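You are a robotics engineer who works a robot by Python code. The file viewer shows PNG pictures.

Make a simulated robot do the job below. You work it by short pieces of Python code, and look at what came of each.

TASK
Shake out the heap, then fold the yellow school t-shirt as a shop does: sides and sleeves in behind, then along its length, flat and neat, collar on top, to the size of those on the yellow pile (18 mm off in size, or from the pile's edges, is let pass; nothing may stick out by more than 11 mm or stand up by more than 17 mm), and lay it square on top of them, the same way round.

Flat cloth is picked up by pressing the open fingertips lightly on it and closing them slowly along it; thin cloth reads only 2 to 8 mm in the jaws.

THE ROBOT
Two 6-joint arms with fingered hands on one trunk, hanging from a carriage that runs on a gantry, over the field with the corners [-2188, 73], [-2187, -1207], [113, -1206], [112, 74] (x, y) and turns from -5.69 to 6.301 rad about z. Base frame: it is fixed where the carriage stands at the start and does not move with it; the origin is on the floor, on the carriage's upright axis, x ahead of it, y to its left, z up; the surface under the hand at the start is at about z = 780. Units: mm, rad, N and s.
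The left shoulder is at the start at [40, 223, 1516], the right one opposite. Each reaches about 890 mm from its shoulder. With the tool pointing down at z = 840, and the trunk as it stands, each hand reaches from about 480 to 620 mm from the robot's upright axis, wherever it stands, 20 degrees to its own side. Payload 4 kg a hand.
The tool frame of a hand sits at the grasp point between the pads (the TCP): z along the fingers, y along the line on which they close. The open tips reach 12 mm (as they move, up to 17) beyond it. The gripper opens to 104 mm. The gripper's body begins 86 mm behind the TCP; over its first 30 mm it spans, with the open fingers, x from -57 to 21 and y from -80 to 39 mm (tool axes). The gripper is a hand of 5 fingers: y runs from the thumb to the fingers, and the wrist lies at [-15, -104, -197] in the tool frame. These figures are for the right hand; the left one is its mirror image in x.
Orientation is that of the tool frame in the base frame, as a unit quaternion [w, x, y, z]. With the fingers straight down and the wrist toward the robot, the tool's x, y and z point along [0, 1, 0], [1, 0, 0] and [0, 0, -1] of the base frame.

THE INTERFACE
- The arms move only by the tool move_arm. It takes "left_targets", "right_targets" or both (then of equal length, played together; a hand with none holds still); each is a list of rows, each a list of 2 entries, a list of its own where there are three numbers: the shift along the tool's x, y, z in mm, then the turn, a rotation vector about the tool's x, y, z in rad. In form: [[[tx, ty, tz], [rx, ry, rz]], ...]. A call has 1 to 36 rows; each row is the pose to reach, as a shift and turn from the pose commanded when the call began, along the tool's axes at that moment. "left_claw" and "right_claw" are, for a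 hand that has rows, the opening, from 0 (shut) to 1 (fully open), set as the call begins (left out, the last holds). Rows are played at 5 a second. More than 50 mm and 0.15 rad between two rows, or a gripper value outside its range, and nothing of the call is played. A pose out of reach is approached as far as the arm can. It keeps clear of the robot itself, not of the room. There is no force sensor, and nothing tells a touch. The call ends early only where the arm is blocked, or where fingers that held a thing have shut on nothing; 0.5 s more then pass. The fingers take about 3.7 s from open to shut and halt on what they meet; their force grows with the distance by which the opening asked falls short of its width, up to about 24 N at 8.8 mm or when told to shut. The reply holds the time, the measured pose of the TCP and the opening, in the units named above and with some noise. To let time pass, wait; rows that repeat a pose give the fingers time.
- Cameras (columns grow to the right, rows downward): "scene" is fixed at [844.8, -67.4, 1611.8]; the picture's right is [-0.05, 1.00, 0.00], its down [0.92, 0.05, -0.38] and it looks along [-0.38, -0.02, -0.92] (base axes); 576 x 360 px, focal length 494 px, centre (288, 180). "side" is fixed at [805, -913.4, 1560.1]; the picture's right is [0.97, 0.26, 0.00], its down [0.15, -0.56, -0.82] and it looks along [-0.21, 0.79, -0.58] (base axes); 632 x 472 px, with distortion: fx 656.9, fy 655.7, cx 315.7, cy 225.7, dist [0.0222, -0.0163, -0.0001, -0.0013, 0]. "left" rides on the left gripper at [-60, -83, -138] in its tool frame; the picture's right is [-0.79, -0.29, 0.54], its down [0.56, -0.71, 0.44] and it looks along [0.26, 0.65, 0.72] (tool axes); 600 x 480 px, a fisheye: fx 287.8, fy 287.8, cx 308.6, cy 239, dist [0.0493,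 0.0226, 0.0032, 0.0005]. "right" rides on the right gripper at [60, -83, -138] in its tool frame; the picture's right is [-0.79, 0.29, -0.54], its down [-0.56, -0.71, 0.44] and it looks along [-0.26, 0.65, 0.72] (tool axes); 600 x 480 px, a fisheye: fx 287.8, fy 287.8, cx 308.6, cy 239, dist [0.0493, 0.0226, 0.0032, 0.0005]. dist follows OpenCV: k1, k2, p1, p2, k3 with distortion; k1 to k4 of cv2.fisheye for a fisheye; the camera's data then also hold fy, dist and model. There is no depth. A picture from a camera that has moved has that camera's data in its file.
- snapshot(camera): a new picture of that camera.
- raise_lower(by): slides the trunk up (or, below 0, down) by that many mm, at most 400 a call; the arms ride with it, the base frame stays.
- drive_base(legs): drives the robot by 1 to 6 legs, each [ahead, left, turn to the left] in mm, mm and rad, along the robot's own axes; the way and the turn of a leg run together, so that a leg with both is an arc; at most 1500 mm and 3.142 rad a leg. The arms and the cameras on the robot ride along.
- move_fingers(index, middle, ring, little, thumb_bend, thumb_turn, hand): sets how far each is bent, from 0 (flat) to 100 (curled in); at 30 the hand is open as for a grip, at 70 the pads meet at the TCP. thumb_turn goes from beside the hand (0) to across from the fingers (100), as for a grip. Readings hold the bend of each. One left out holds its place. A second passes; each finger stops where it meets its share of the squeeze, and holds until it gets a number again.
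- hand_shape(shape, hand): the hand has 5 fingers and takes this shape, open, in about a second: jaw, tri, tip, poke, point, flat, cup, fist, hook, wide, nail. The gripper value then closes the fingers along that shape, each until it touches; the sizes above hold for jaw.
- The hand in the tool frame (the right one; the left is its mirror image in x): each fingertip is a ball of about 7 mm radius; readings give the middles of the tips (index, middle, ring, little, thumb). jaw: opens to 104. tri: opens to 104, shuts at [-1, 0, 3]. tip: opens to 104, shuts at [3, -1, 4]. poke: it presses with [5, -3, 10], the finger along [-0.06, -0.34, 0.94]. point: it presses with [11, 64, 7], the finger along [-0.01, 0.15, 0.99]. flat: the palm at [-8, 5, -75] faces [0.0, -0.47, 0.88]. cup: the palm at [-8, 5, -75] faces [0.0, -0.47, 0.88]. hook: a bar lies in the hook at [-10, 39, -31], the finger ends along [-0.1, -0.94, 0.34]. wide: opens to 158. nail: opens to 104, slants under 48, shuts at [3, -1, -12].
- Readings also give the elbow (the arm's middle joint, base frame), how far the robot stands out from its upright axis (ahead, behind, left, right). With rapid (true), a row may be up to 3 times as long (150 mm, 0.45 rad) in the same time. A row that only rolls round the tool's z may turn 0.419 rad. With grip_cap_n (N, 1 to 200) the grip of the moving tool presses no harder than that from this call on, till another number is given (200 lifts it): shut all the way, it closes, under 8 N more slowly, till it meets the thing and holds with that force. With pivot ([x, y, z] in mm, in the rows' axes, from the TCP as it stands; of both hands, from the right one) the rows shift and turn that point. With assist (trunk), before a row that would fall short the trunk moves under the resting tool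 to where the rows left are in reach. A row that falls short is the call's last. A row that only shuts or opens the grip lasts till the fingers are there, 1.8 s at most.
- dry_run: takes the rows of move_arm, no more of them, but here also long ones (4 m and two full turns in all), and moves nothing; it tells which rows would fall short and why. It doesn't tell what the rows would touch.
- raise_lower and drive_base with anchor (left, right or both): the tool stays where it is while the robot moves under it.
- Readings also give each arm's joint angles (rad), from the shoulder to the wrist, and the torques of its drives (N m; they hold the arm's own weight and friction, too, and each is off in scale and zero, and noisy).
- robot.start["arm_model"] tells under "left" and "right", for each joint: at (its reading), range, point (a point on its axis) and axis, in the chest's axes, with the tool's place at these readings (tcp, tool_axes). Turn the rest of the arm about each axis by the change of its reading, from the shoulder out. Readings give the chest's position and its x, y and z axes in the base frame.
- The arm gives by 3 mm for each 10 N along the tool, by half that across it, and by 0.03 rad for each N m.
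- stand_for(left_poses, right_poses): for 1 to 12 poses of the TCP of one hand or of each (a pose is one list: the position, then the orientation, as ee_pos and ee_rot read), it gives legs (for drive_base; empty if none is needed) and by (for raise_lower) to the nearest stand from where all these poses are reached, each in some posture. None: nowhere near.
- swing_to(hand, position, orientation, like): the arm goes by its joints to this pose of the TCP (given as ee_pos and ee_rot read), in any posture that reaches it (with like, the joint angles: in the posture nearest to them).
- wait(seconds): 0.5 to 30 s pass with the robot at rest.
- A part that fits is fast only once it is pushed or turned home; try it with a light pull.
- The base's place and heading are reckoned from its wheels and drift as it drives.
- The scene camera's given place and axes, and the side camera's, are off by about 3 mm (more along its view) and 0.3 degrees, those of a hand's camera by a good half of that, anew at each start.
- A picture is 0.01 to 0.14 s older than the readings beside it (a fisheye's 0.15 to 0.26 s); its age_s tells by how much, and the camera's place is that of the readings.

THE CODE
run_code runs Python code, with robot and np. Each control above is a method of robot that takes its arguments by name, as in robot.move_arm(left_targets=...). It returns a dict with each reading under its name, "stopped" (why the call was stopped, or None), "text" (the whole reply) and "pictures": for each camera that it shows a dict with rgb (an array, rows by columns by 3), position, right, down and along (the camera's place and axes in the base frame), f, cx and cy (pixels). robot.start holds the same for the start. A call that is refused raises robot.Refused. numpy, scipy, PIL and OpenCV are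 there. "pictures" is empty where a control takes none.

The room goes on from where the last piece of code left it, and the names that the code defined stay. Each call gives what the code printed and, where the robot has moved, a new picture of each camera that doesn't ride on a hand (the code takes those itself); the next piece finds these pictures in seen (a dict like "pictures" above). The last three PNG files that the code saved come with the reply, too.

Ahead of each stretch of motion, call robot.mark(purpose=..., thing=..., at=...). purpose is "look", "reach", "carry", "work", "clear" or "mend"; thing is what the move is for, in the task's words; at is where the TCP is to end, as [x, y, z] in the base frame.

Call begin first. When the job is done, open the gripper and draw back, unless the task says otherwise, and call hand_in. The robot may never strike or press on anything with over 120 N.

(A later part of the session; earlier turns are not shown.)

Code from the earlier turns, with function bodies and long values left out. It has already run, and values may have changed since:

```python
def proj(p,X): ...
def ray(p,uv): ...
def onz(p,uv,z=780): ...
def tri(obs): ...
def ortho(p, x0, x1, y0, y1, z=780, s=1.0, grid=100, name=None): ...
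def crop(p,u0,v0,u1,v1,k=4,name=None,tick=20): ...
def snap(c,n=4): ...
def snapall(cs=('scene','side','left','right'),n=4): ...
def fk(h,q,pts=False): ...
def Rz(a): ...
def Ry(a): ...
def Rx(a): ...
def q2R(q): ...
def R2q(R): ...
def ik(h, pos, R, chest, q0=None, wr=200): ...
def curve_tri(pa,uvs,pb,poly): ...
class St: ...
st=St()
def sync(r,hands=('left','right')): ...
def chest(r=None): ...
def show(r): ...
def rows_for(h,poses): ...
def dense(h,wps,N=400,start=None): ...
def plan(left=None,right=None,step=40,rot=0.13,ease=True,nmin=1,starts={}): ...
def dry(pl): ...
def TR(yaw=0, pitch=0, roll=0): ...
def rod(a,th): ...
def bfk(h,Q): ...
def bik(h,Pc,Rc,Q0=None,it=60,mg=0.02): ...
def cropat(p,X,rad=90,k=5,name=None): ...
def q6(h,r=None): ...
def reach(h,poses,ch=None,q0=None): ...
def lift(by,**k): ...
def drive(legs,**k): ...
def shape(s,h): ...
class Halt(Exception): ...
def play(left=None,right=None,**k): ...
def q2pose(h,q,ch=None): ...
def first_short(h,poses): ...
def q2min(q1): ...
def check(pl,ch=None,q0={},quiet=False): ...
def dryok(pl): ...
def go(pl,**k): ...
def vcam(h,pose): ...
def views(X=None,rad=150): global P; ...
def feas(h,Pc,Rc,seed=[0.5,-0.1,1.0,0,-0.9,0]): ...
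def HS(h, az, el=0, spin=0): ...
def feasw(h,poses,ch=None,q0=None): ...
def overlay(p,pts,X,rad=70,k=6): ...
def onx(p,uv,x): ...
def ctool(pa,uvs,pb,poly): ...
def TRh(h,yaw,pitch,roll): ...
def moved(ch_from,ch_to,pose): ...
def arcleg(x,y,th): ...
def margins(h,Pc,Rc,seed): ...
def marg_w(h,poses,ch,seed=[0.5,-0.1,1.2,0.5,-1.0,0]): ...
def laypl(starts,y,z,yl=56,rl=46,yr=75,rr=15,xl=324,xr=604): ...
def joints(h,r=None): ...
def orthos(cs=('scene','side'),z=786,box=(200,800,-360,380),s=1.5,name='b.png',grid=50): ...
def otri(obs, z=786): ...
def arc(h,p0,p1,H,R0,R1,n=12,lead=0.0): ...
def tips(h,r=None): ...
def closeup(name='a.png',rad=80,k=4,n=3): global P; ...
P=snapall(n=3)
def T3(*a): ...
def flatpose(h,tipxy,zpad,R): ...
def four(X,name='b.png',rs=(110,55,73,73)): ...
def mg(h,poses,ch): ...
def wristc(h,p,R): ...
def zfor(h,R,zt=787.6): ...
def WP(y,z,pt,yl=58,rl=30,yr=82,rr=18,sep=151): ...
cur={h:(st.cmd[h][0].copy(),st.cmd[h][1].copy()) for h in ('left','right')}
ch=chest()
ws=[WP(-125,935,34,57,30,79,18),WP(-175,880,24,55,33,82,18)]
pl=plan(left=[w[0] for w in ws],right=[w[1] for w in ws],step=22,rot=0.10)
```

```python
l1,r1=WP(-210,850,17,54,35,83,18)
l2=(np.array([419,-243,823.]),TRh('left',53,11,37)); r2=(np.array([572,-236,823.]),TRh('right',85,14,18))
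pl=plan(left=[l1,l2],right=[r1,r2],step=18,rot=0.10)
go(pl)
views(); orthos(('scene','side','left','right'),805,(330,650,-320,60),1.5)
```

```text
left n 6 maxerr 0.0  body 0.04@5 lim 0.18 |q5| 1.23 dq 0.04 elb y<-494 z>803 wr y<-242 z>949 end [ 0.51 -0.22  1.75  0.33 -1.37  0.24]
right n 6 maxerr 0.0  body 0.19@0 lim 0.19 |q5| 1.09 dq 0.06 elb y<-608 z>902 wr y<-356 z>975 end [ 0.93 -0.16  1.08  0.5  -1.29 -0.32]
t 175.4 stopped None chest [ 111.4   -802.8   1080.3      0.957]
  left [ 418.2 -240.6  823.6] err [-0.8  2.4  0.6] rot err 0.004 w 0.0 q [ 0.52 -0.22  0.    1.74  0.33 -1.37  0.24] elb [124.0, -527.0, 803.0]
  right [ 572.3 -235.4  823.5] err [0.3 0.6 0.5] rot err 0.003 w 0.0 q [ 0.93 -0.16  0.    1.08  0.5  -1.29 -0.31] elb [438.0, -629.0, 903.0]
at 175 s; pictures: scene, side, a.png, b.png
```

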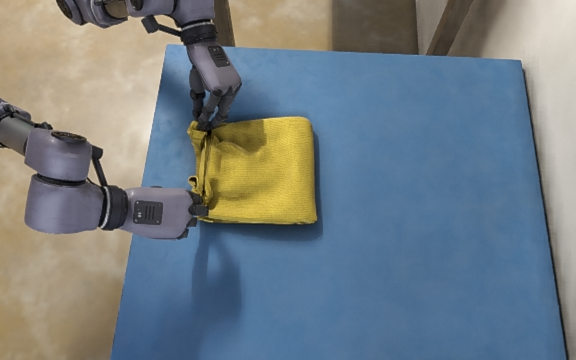

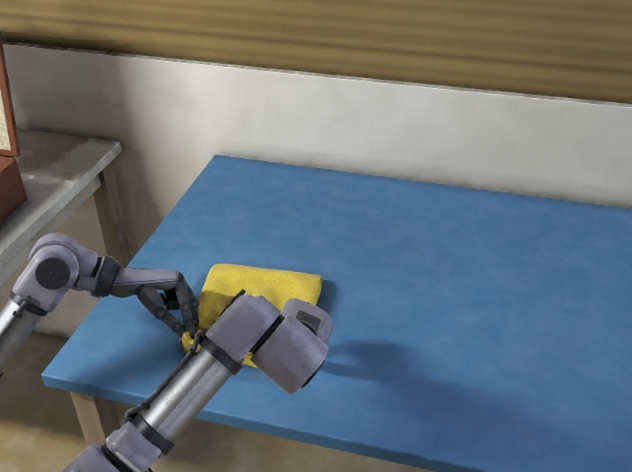

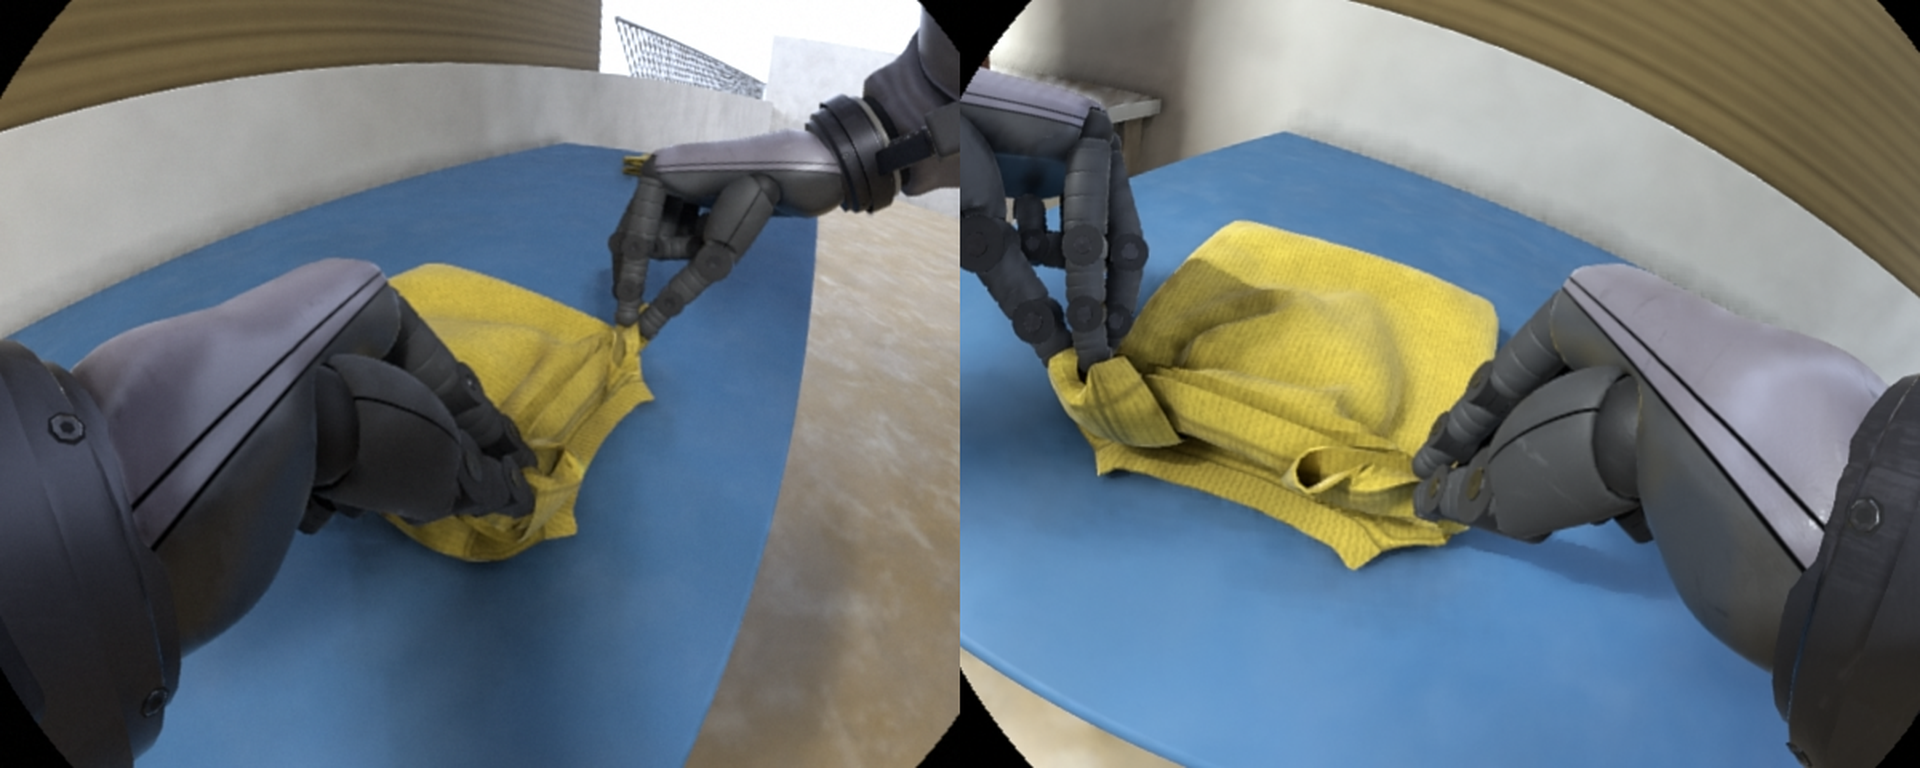

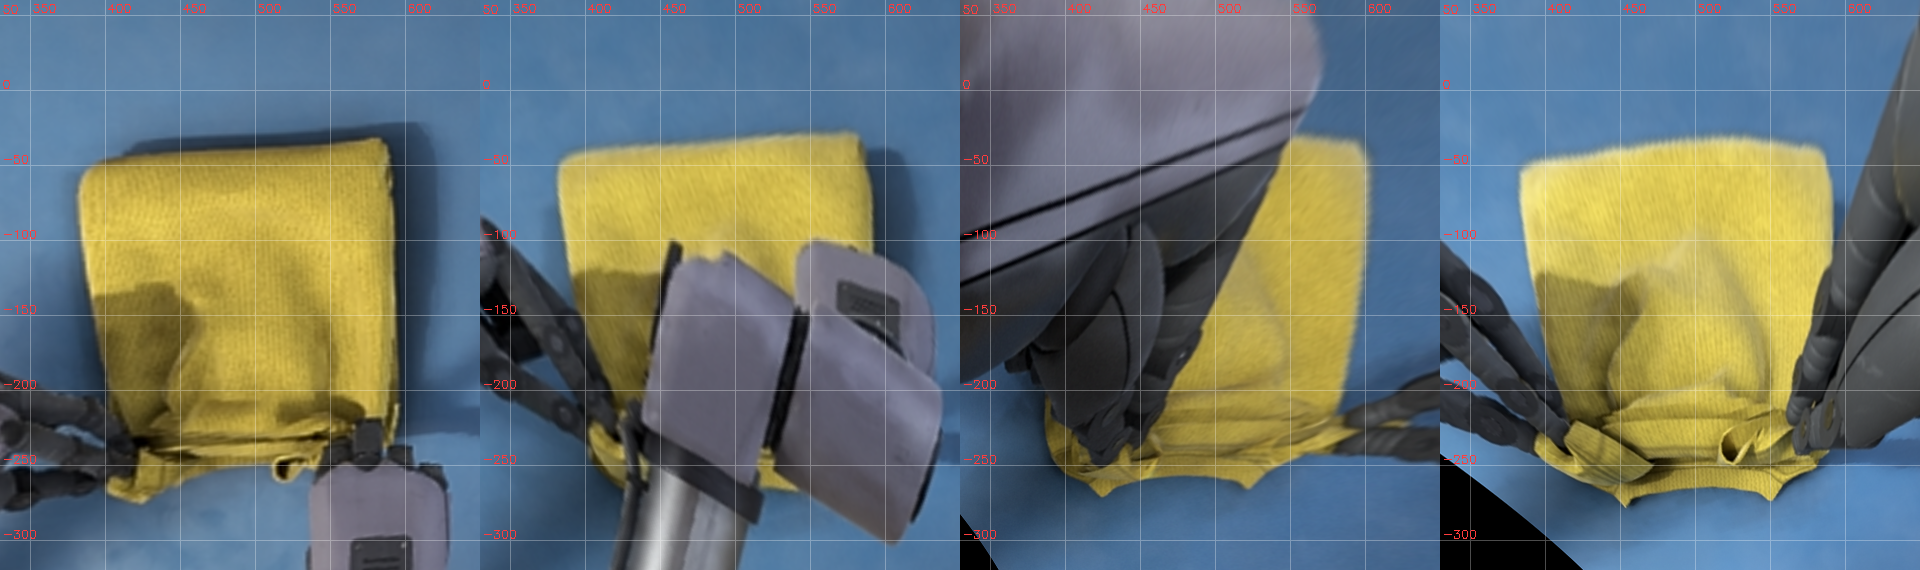

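```python
P23=P
print('tips',np.round(onz(P['right'],((1100-960)/1.6,474/1.6),785)),np.round(onz(P['right'],((1355-960)/1.6,569/1.6),785)))
print('tipsL',np.round(onz(P['left'],(576/1.6,532/1.6),785)),np.round(onz(P['left'],(654/1.6,400/1.6),785)))
print(T3(('right',(1100-960)/1.6,474/1.6),('left',576/1.6,532/1.6)),T3(('right',(1355-960)/1.6,569/1.6),('left',654/1.6,400/1.6)))
four([495,-235,810],'a.png',rs=(146,146,73,73))
```

```text
tips [ 441. -267.  785.] [ 552. -262.  785.]
tipsL [ 438. -266.  785.] [ 547. -261.  785.]
(array([ 439.7, -265.8,  782.7]), [0.2, 0.2]) (array([ 552.3, -260.1,  780.9]), [0.1, 0.1])
at 175 s; pictures: a.png
```

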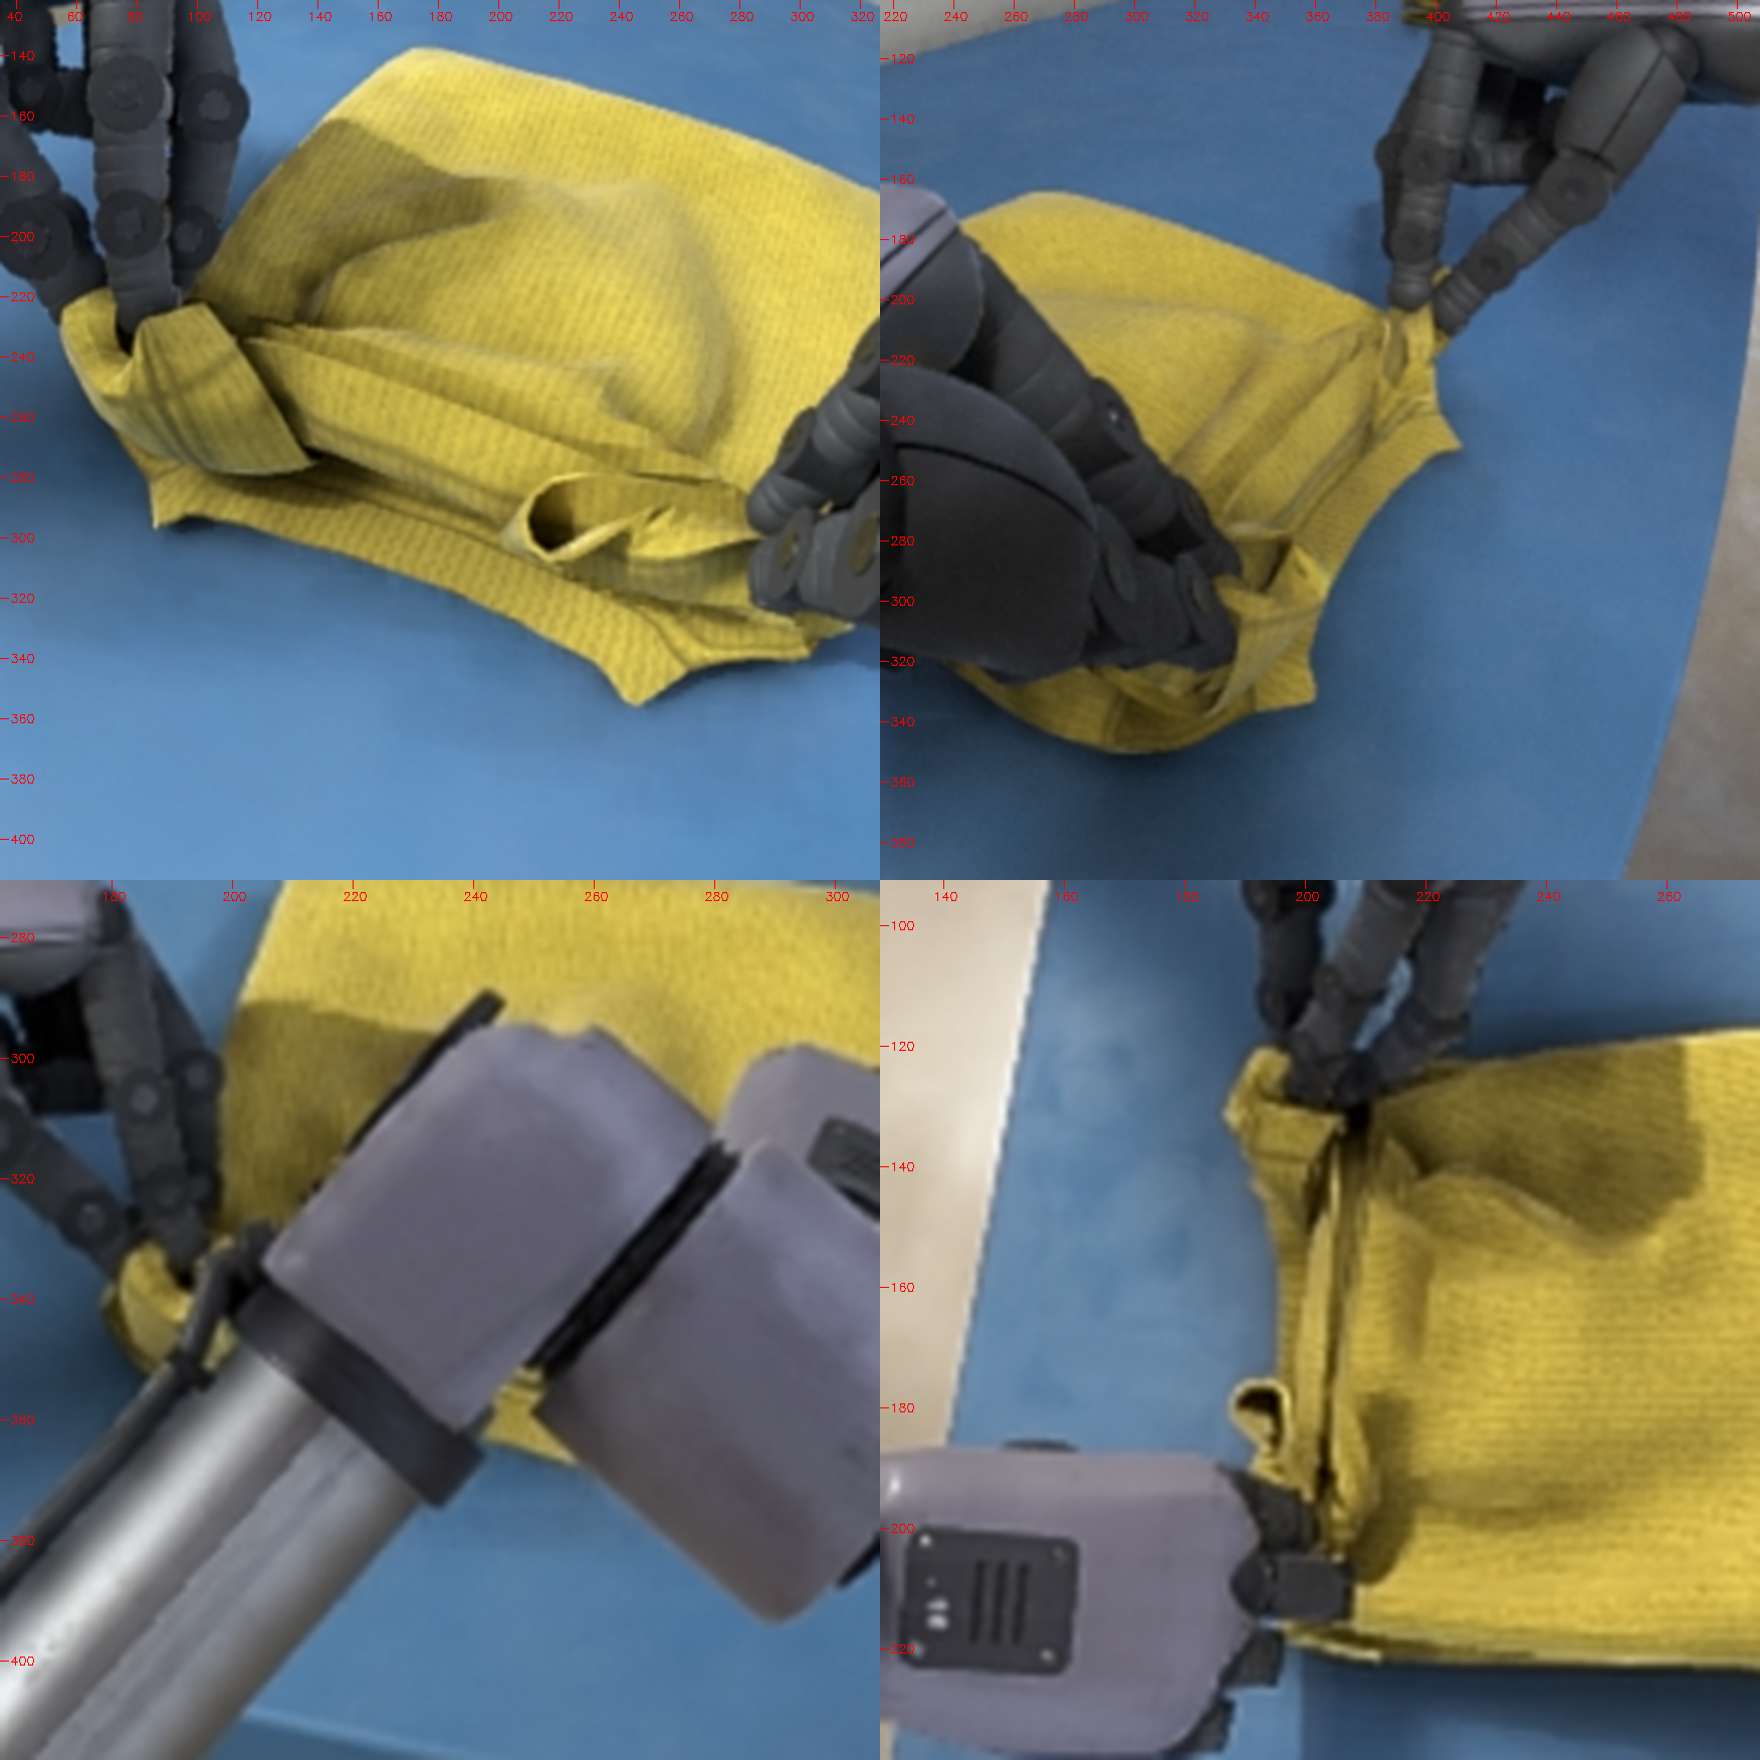

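```python
robot.mark(purpose='mend',thing='yellow school t-shirt (fold line too near the collar)',at=[400,30,975])
ws=[WP(-175,885,24,55,33,82,18),WP(-125,940,35,57,30,79,18),WP(-86,978,46,58,28,76,18)]
pl=plan(left=[w[0] for w in ws],right=[w[1] for w in ws],step=32,rot=0.12)
go(pl)
ch=chest()
drive([arcleg(ch[0]-4,ch[1]+112,ch[3])])
views(); orthos(('scene','side'),795,(330,650,-320,120),2)
```

```text
left n 8 maxerr 0.0  body 0.06@0 lim 0.19 |q5| 0.87 dq 0.11 elb y<-442 z>805 wr y<-195 z>956 end [ 0.74 -0.04  1.59  0.4  -0.87  0.02]
right n 8 maxerr 0.0  body 0.12@7 lim 0.12 |q5| 0.56 dq 0.15 elb y<-580 z>908 wr y<-300 z>982 end [ 1.25 -0.28  0.62  0.7  -0.56 -0.52]
t 177.6 stopped None chest [ 111.1   -803.4   1080.3      0.957]
  left [406.1 -86.8 978.8] err [-1.1  1.2  0.8] rot err 0.005 w 0.0 q [ 0.74 -0.04  0.    1.59  0.39 -0.88  0.03] elb [110.0, -441.0, 848.0]
  right [558.2 -83.3 978.1] err [-0.   0.7  0.1] rot err 0.004 w 0.0 q [ 1.26 -0.28  0.    0.6   0.7  -0.55 -0.53] elb [427.0, -579.0, 1009.0]
t 179.1 stopped None chest [ 107.3   -689.8   1080.3      0.957]
  left [403.   27.1 979.2] err [0. 0. 0.] rot err 0.000 w 0.0 q [ 0.74 -0.04  0.    1.59  0.39 -0.87  0.02] elb [106.1, -328.0, 848.0]
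  right [554.6  30.  979.1] err [0. 0. 0.] rot err 0.000 w 0.0 q [ 1.26 -0.28  0.    0.6   0.7  -0.55 -0.52] elb [423.0, -467.0, 1009.0]
at 179 s; pictures: scene, side, a.png, b.png
```

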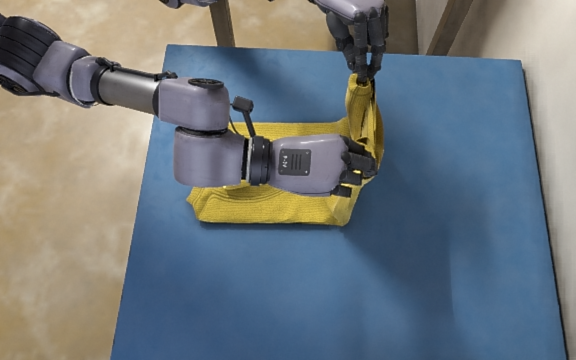

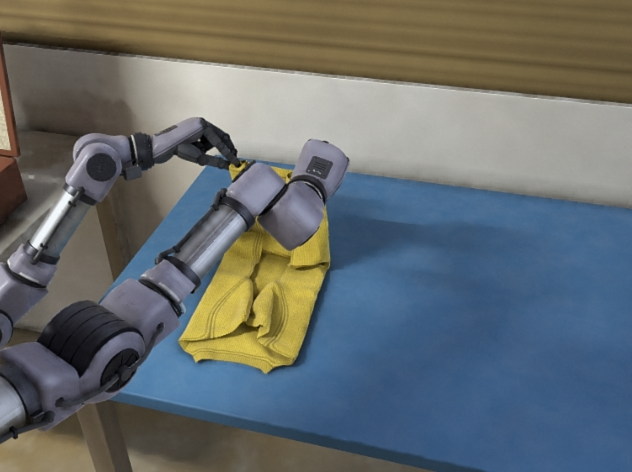

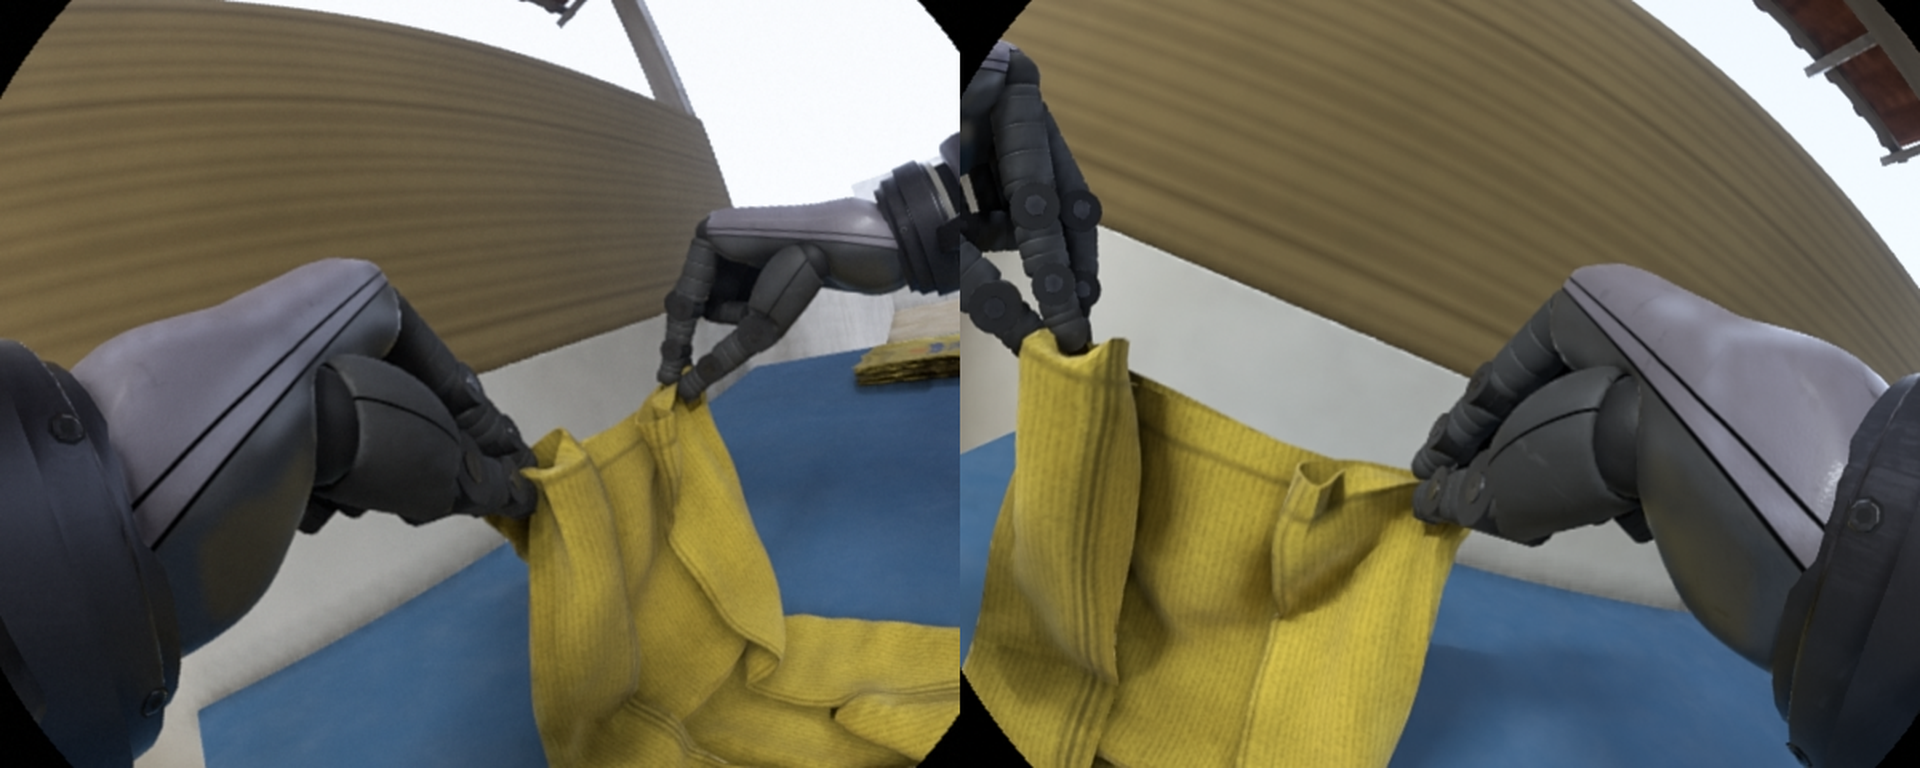

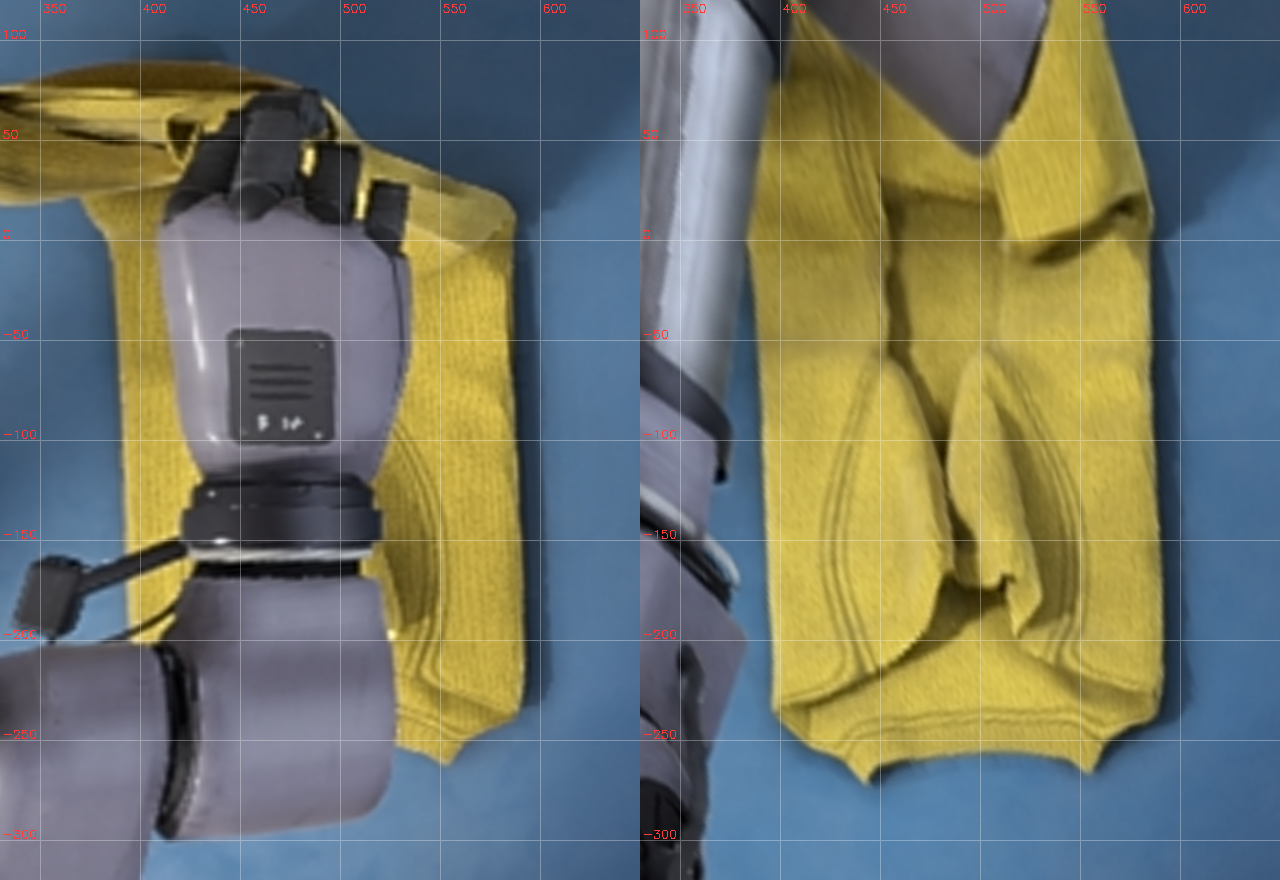

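```python
robot.mark(purpose='work',thing='yellow school t-shirt (fold along its length)',at=[416,-203,826])
ch=chest()
drive([arcleg(111,-797,ch[3])])
ws=[WP(-118,935,38,57,30,79,18),WP(-160,880,31,55,33,82,18)]
l2=(np.array([416,-198,830.]),TRh('left',54,24,34)); r2=(np.array([569,-191,830.]),TRh('right',84,26,18))
print(np.round(l2[0]+l2[1]@[-60,-83,-138]),np.round(r2[0]+r2[1]@[60,-83,-138]))
pl=plan(left=[w[0] for w in ws]+[l2],right=[w[1] for w in ws]+[r2],step=22,rot=0.10)
go(pl)
views(); orthos(('scene','side','left','right'),800,(330,650,-320,60),1.5)
```

```text
t 181.0 stopped None chest [ 110.9   -795.9   1080.3      0.957]
  left [406.6 -79.1 979. ] err [0. 0. 0.] rot err 0.000 w 0.0 q [ 0.74 -0.04  0.    1.59  0.39 -0.87  0.02] elb [110.0, -434.0, 848.0]
  right [558.1 -76.1 978.9] err [0. 0. 0.] rot err 0.000 w 0.0 q [ 1.26 -0.28  0.    0.6   0.7  -0.55 -0.52] elb [426.0, -573.0, 1009.0]
[ 314. -292.  931.] [ 540. -329.  928.]
left n 10 maxerr 0.0  body 0.08@9 lim 0.23 |q5| 0.90 dq 0.05 elb y<-438 z>795 wr y<-192 z>929 end [ 0.48 -0.18  1.73  0.37 -1.14  0.1 ]
right n 10 maxerr 0.0  body 0.13@0 lim 0.13 |q5| 0.60 dq 0.09 elb y<-575 z>898 wr y<-298 z>949 end [ 0.92 -0.17  1.04  0.61 -1.06 -0.43]
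t 183.6 stopped None chest [ 111.1   -796.6   1080.3      0.957]
  left [ 416.3 -199.1  829.2] err [ 0.3 -1.1 -0.8] rot err 0.003 w 0.0 q [ 0.48 -0.18  0.    1.73  0.38 -1.14  0.1 ] elb [107.0, -519.0, 794.0]
  right [ 569.4 -192.3  829.6] err [ 0.4 -1.3 -0.4] rot err 0.005 w 0.0 q [ 0.92 -0.17  0.    1.04  0.61 -1.06 -0.43] elb [433.0, -624.0, 897.0]
at 184 s; pictures: scene, side, a.png, b.png
```

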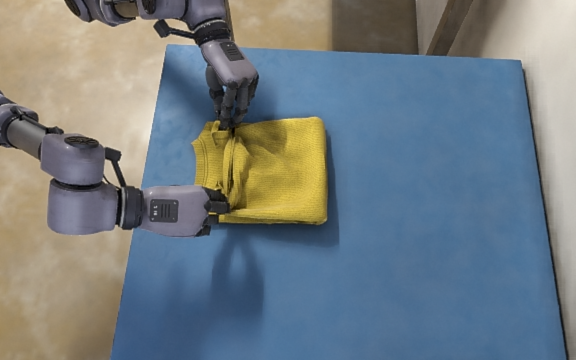

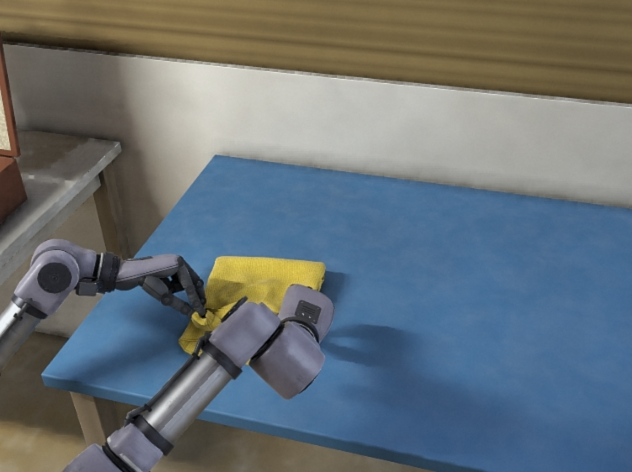

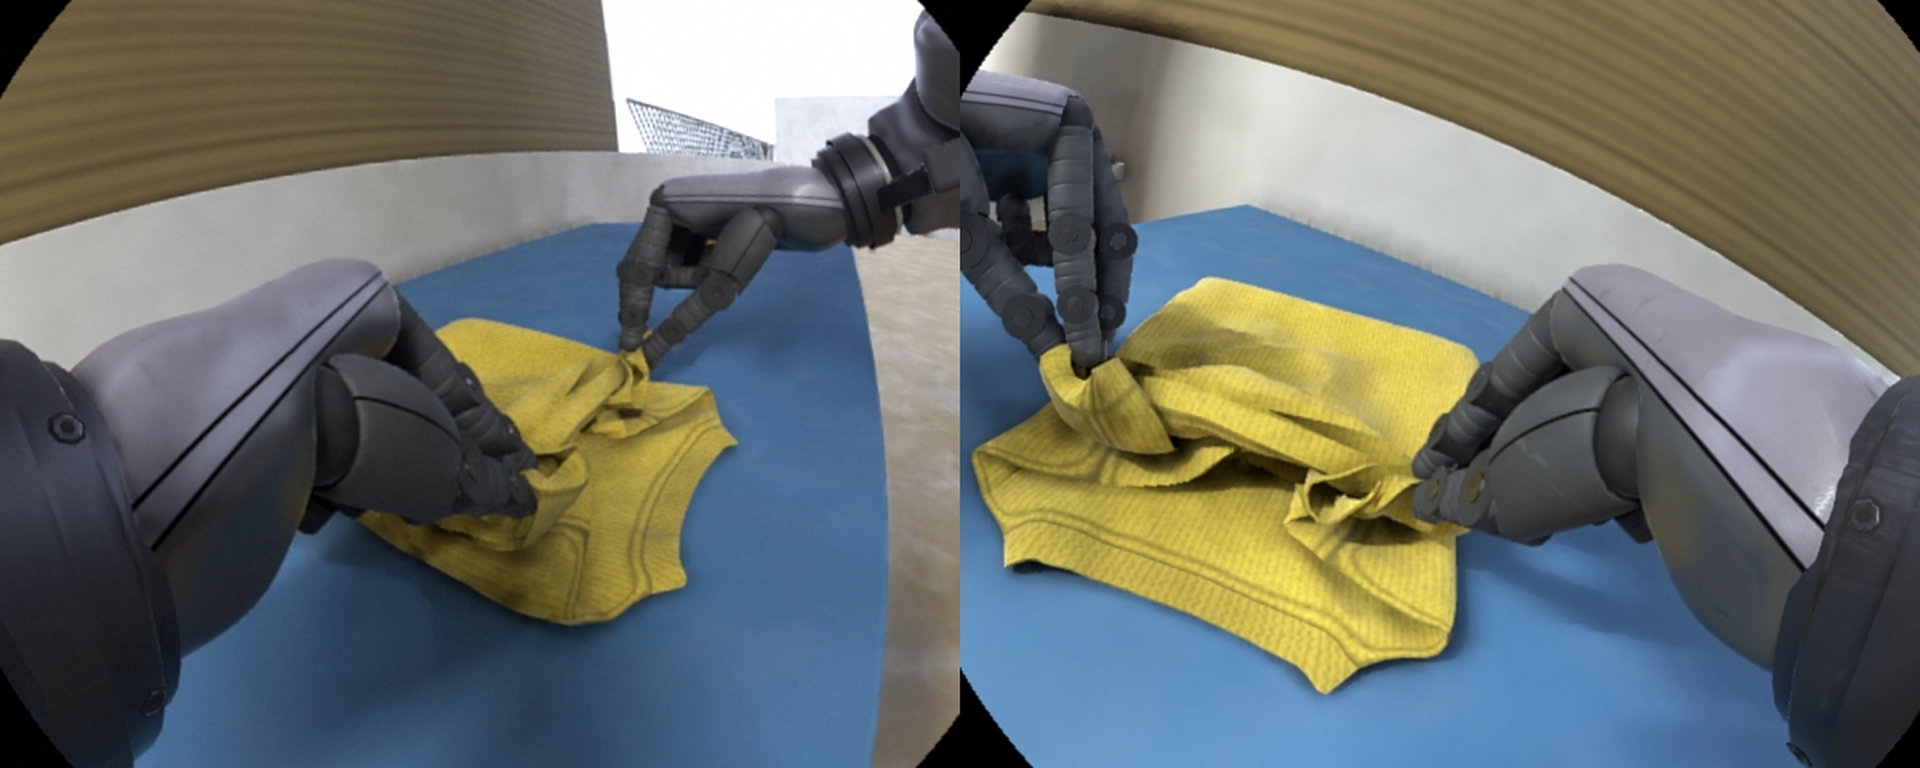

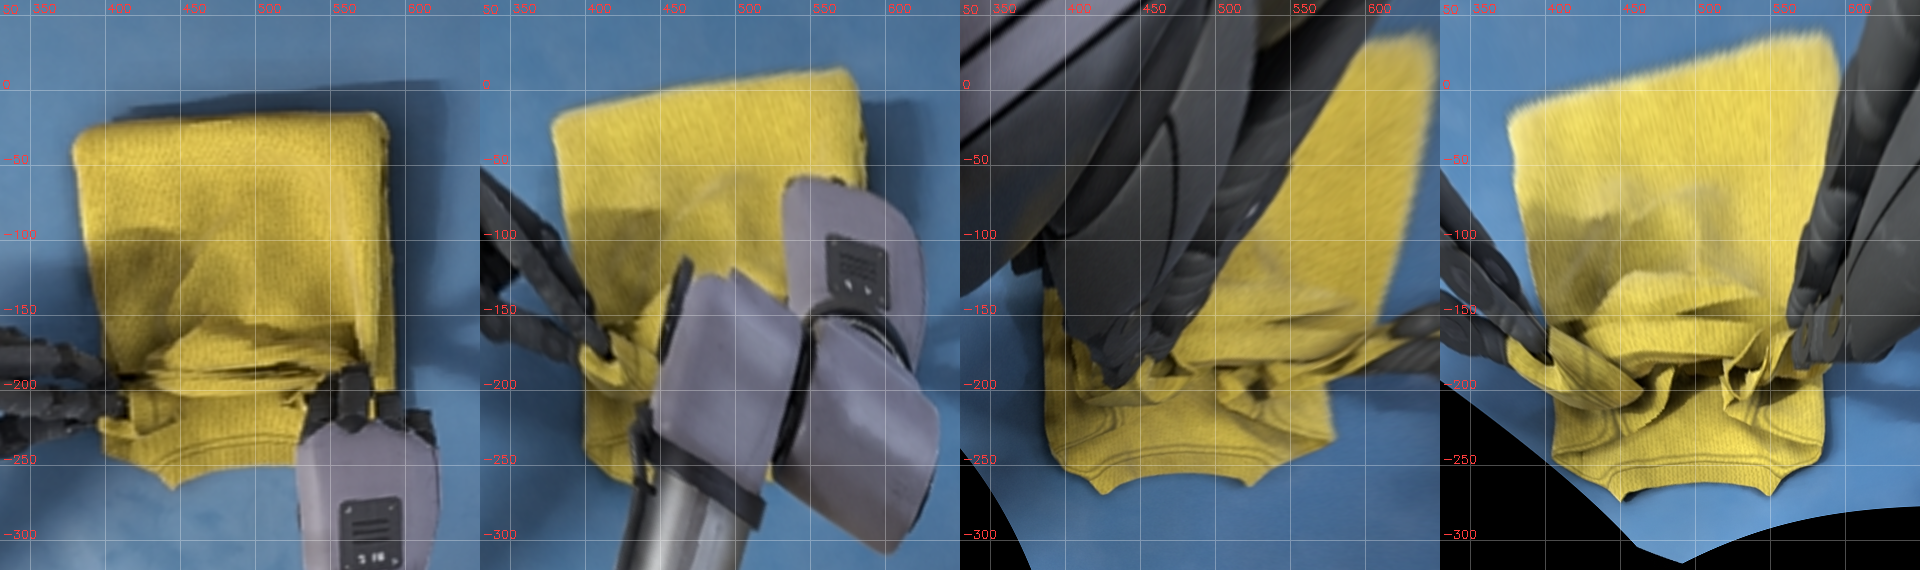

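```python
print(chest(), [np.round(st.cmd[h][0]) for h in st.cmd])
views(); P24=P
four([495,-170,815],'b.png',rs=(146,146,73,73))
```

```text
(111.1, -796.6, 1080.3, 0.9569983642050438) [array([ 416., -198.,  830.]), array([ 569., -191.,  830.])]
at 184 s; pictures: a.png, b.png
```

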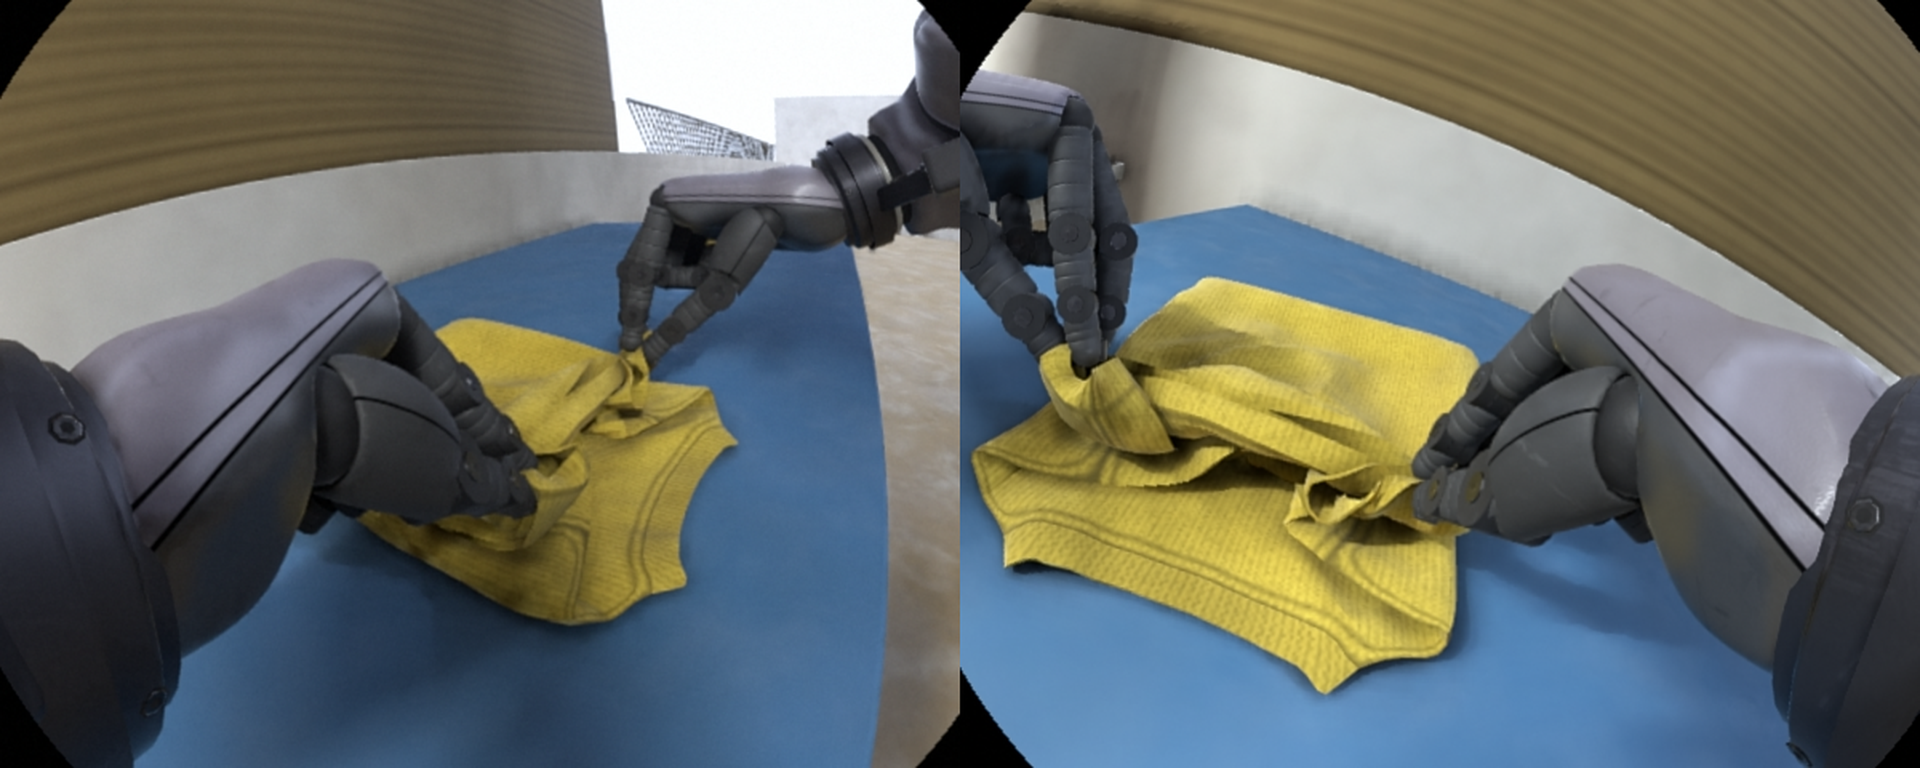

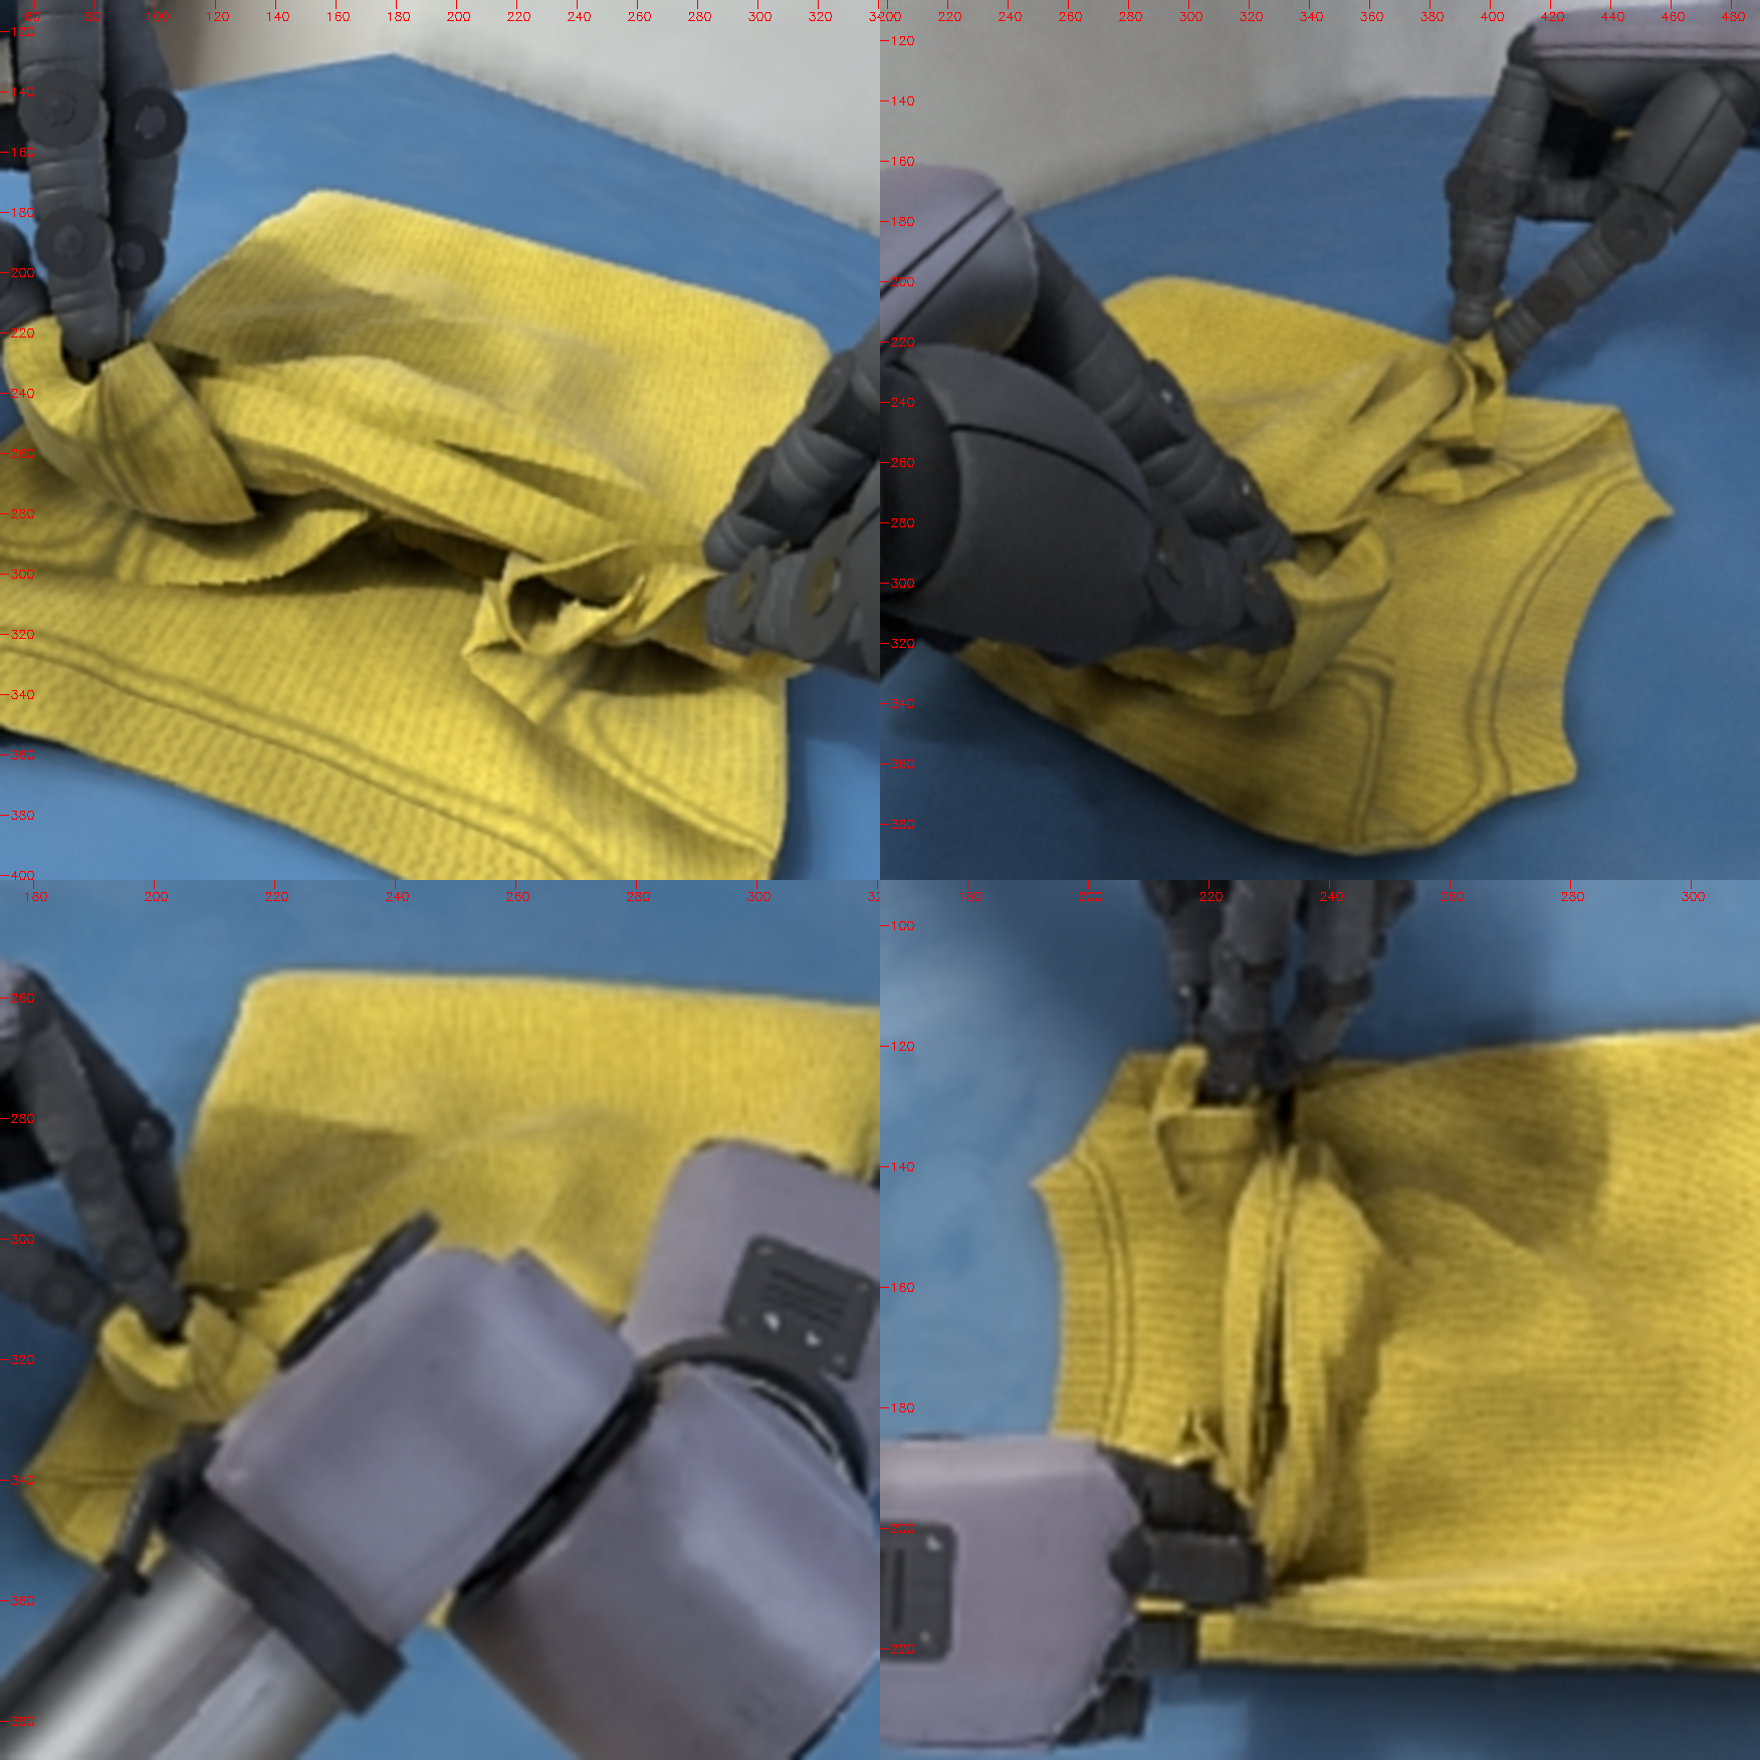

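```python
l2=(np.array([412,-210,832.]),TRh('left',55,14,32)); r2=(np.array([574,-204,832.]),TRh('right',85,15,17))
go(plan(left=[l2],right=[r2],step=8,rot=0.07))
views(); orthos(('scene',),800,(330,650,-320,60),1.5,name='c.png')
l3=(np.array([408,-220,830.]),TRh('left',58,-6,28)); r3=(np.array([573,-215,830.]),TRh('right',85,-6,16))
pl=plan(left=[l3],right=[r3],step=8,rot=0.065,nmin=7)
go(pl,lc=0.32,rc=0.32)
views(); four([495,-190,815],'b.png',rs=(146,146,73,73))
```

```text
left n 4 maxerr 0.0  body 0.06@3 lim 0.18 |q5| 1.17 dq 0.07 elb y<-515 z>797 wr y<-255 z>935 end [ 0.54 -0.22  1.72  0.24 -1.33  0.21]
right n 4 maxerr 0.0  body 0.22@3 lim 0.22 |q5| 1.08 dq 0.05 elb y<-608 z>903 wr y<-358 z>955 end [ 1.02 -0.18  0.93  0.5  -1.2  -0.34]
t 184.8 stopped None chest [ 110.8   -796.6   1080.2      0.957]
  left [ 412.3 -210.6  831.9] err [ 0.3 -0.6 -0.1] rot err 0.002 w 0.0 q [ 0.55 -0.22  0.    1.72  0.24 -1.34  0.21] elb [128.0, -515.0, 809.0]
  right [ 574.3 -204.7  831.9] err [ 0.3 -0.7 -0.1] rot err 0.005 w 0.0 q [ 1.02 -0.18  0.    0.93  0.5  -1.21 -0.35] elb [441.0, -609.0, 928.0]
left n 7 maxerr 0.0  body 0.06@0 lim 0.16 |q5| 1.36 dq 0.06 elb y<-486 z>812 wr y<-237 z>966 end [ 0.71 -0.24  1.56  0.11 -1.64  0.39]
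right n 7 maxerr 8.7 [5, 6] body 0.20@6 lim 0.20 |q5| 1.22 dq 0.16 elb y<-577 z>935 wr y<-314 z>987 end [ 1.37 -0.2   0.33  0.36 -1.25 -0.26]
t 186.8 stopped None chest [ 110.9   -796.7   1080.2      0.957]
  left [ 408.  -221.1  829.9] err [ 0.  -1.1 -0.1] rot err 0.003 w 34.6 q [ 0.71 -0.25  0.    1.56  0.11 -1.64  0.39] elb [159.0, -488.0, 847.0]
  right [ 573.  -216.1  829.6] err [ 0.  -1.1 -0.4] rot err 0.049 w 31.9 q [ 1.37 -0.2   0.    0.3   0.4  -1.2  -0.3 ] elb [455.0, -578.0, 1043.0]
at 187 s; pictures: scene, side, c.png, a.png, b.png
```

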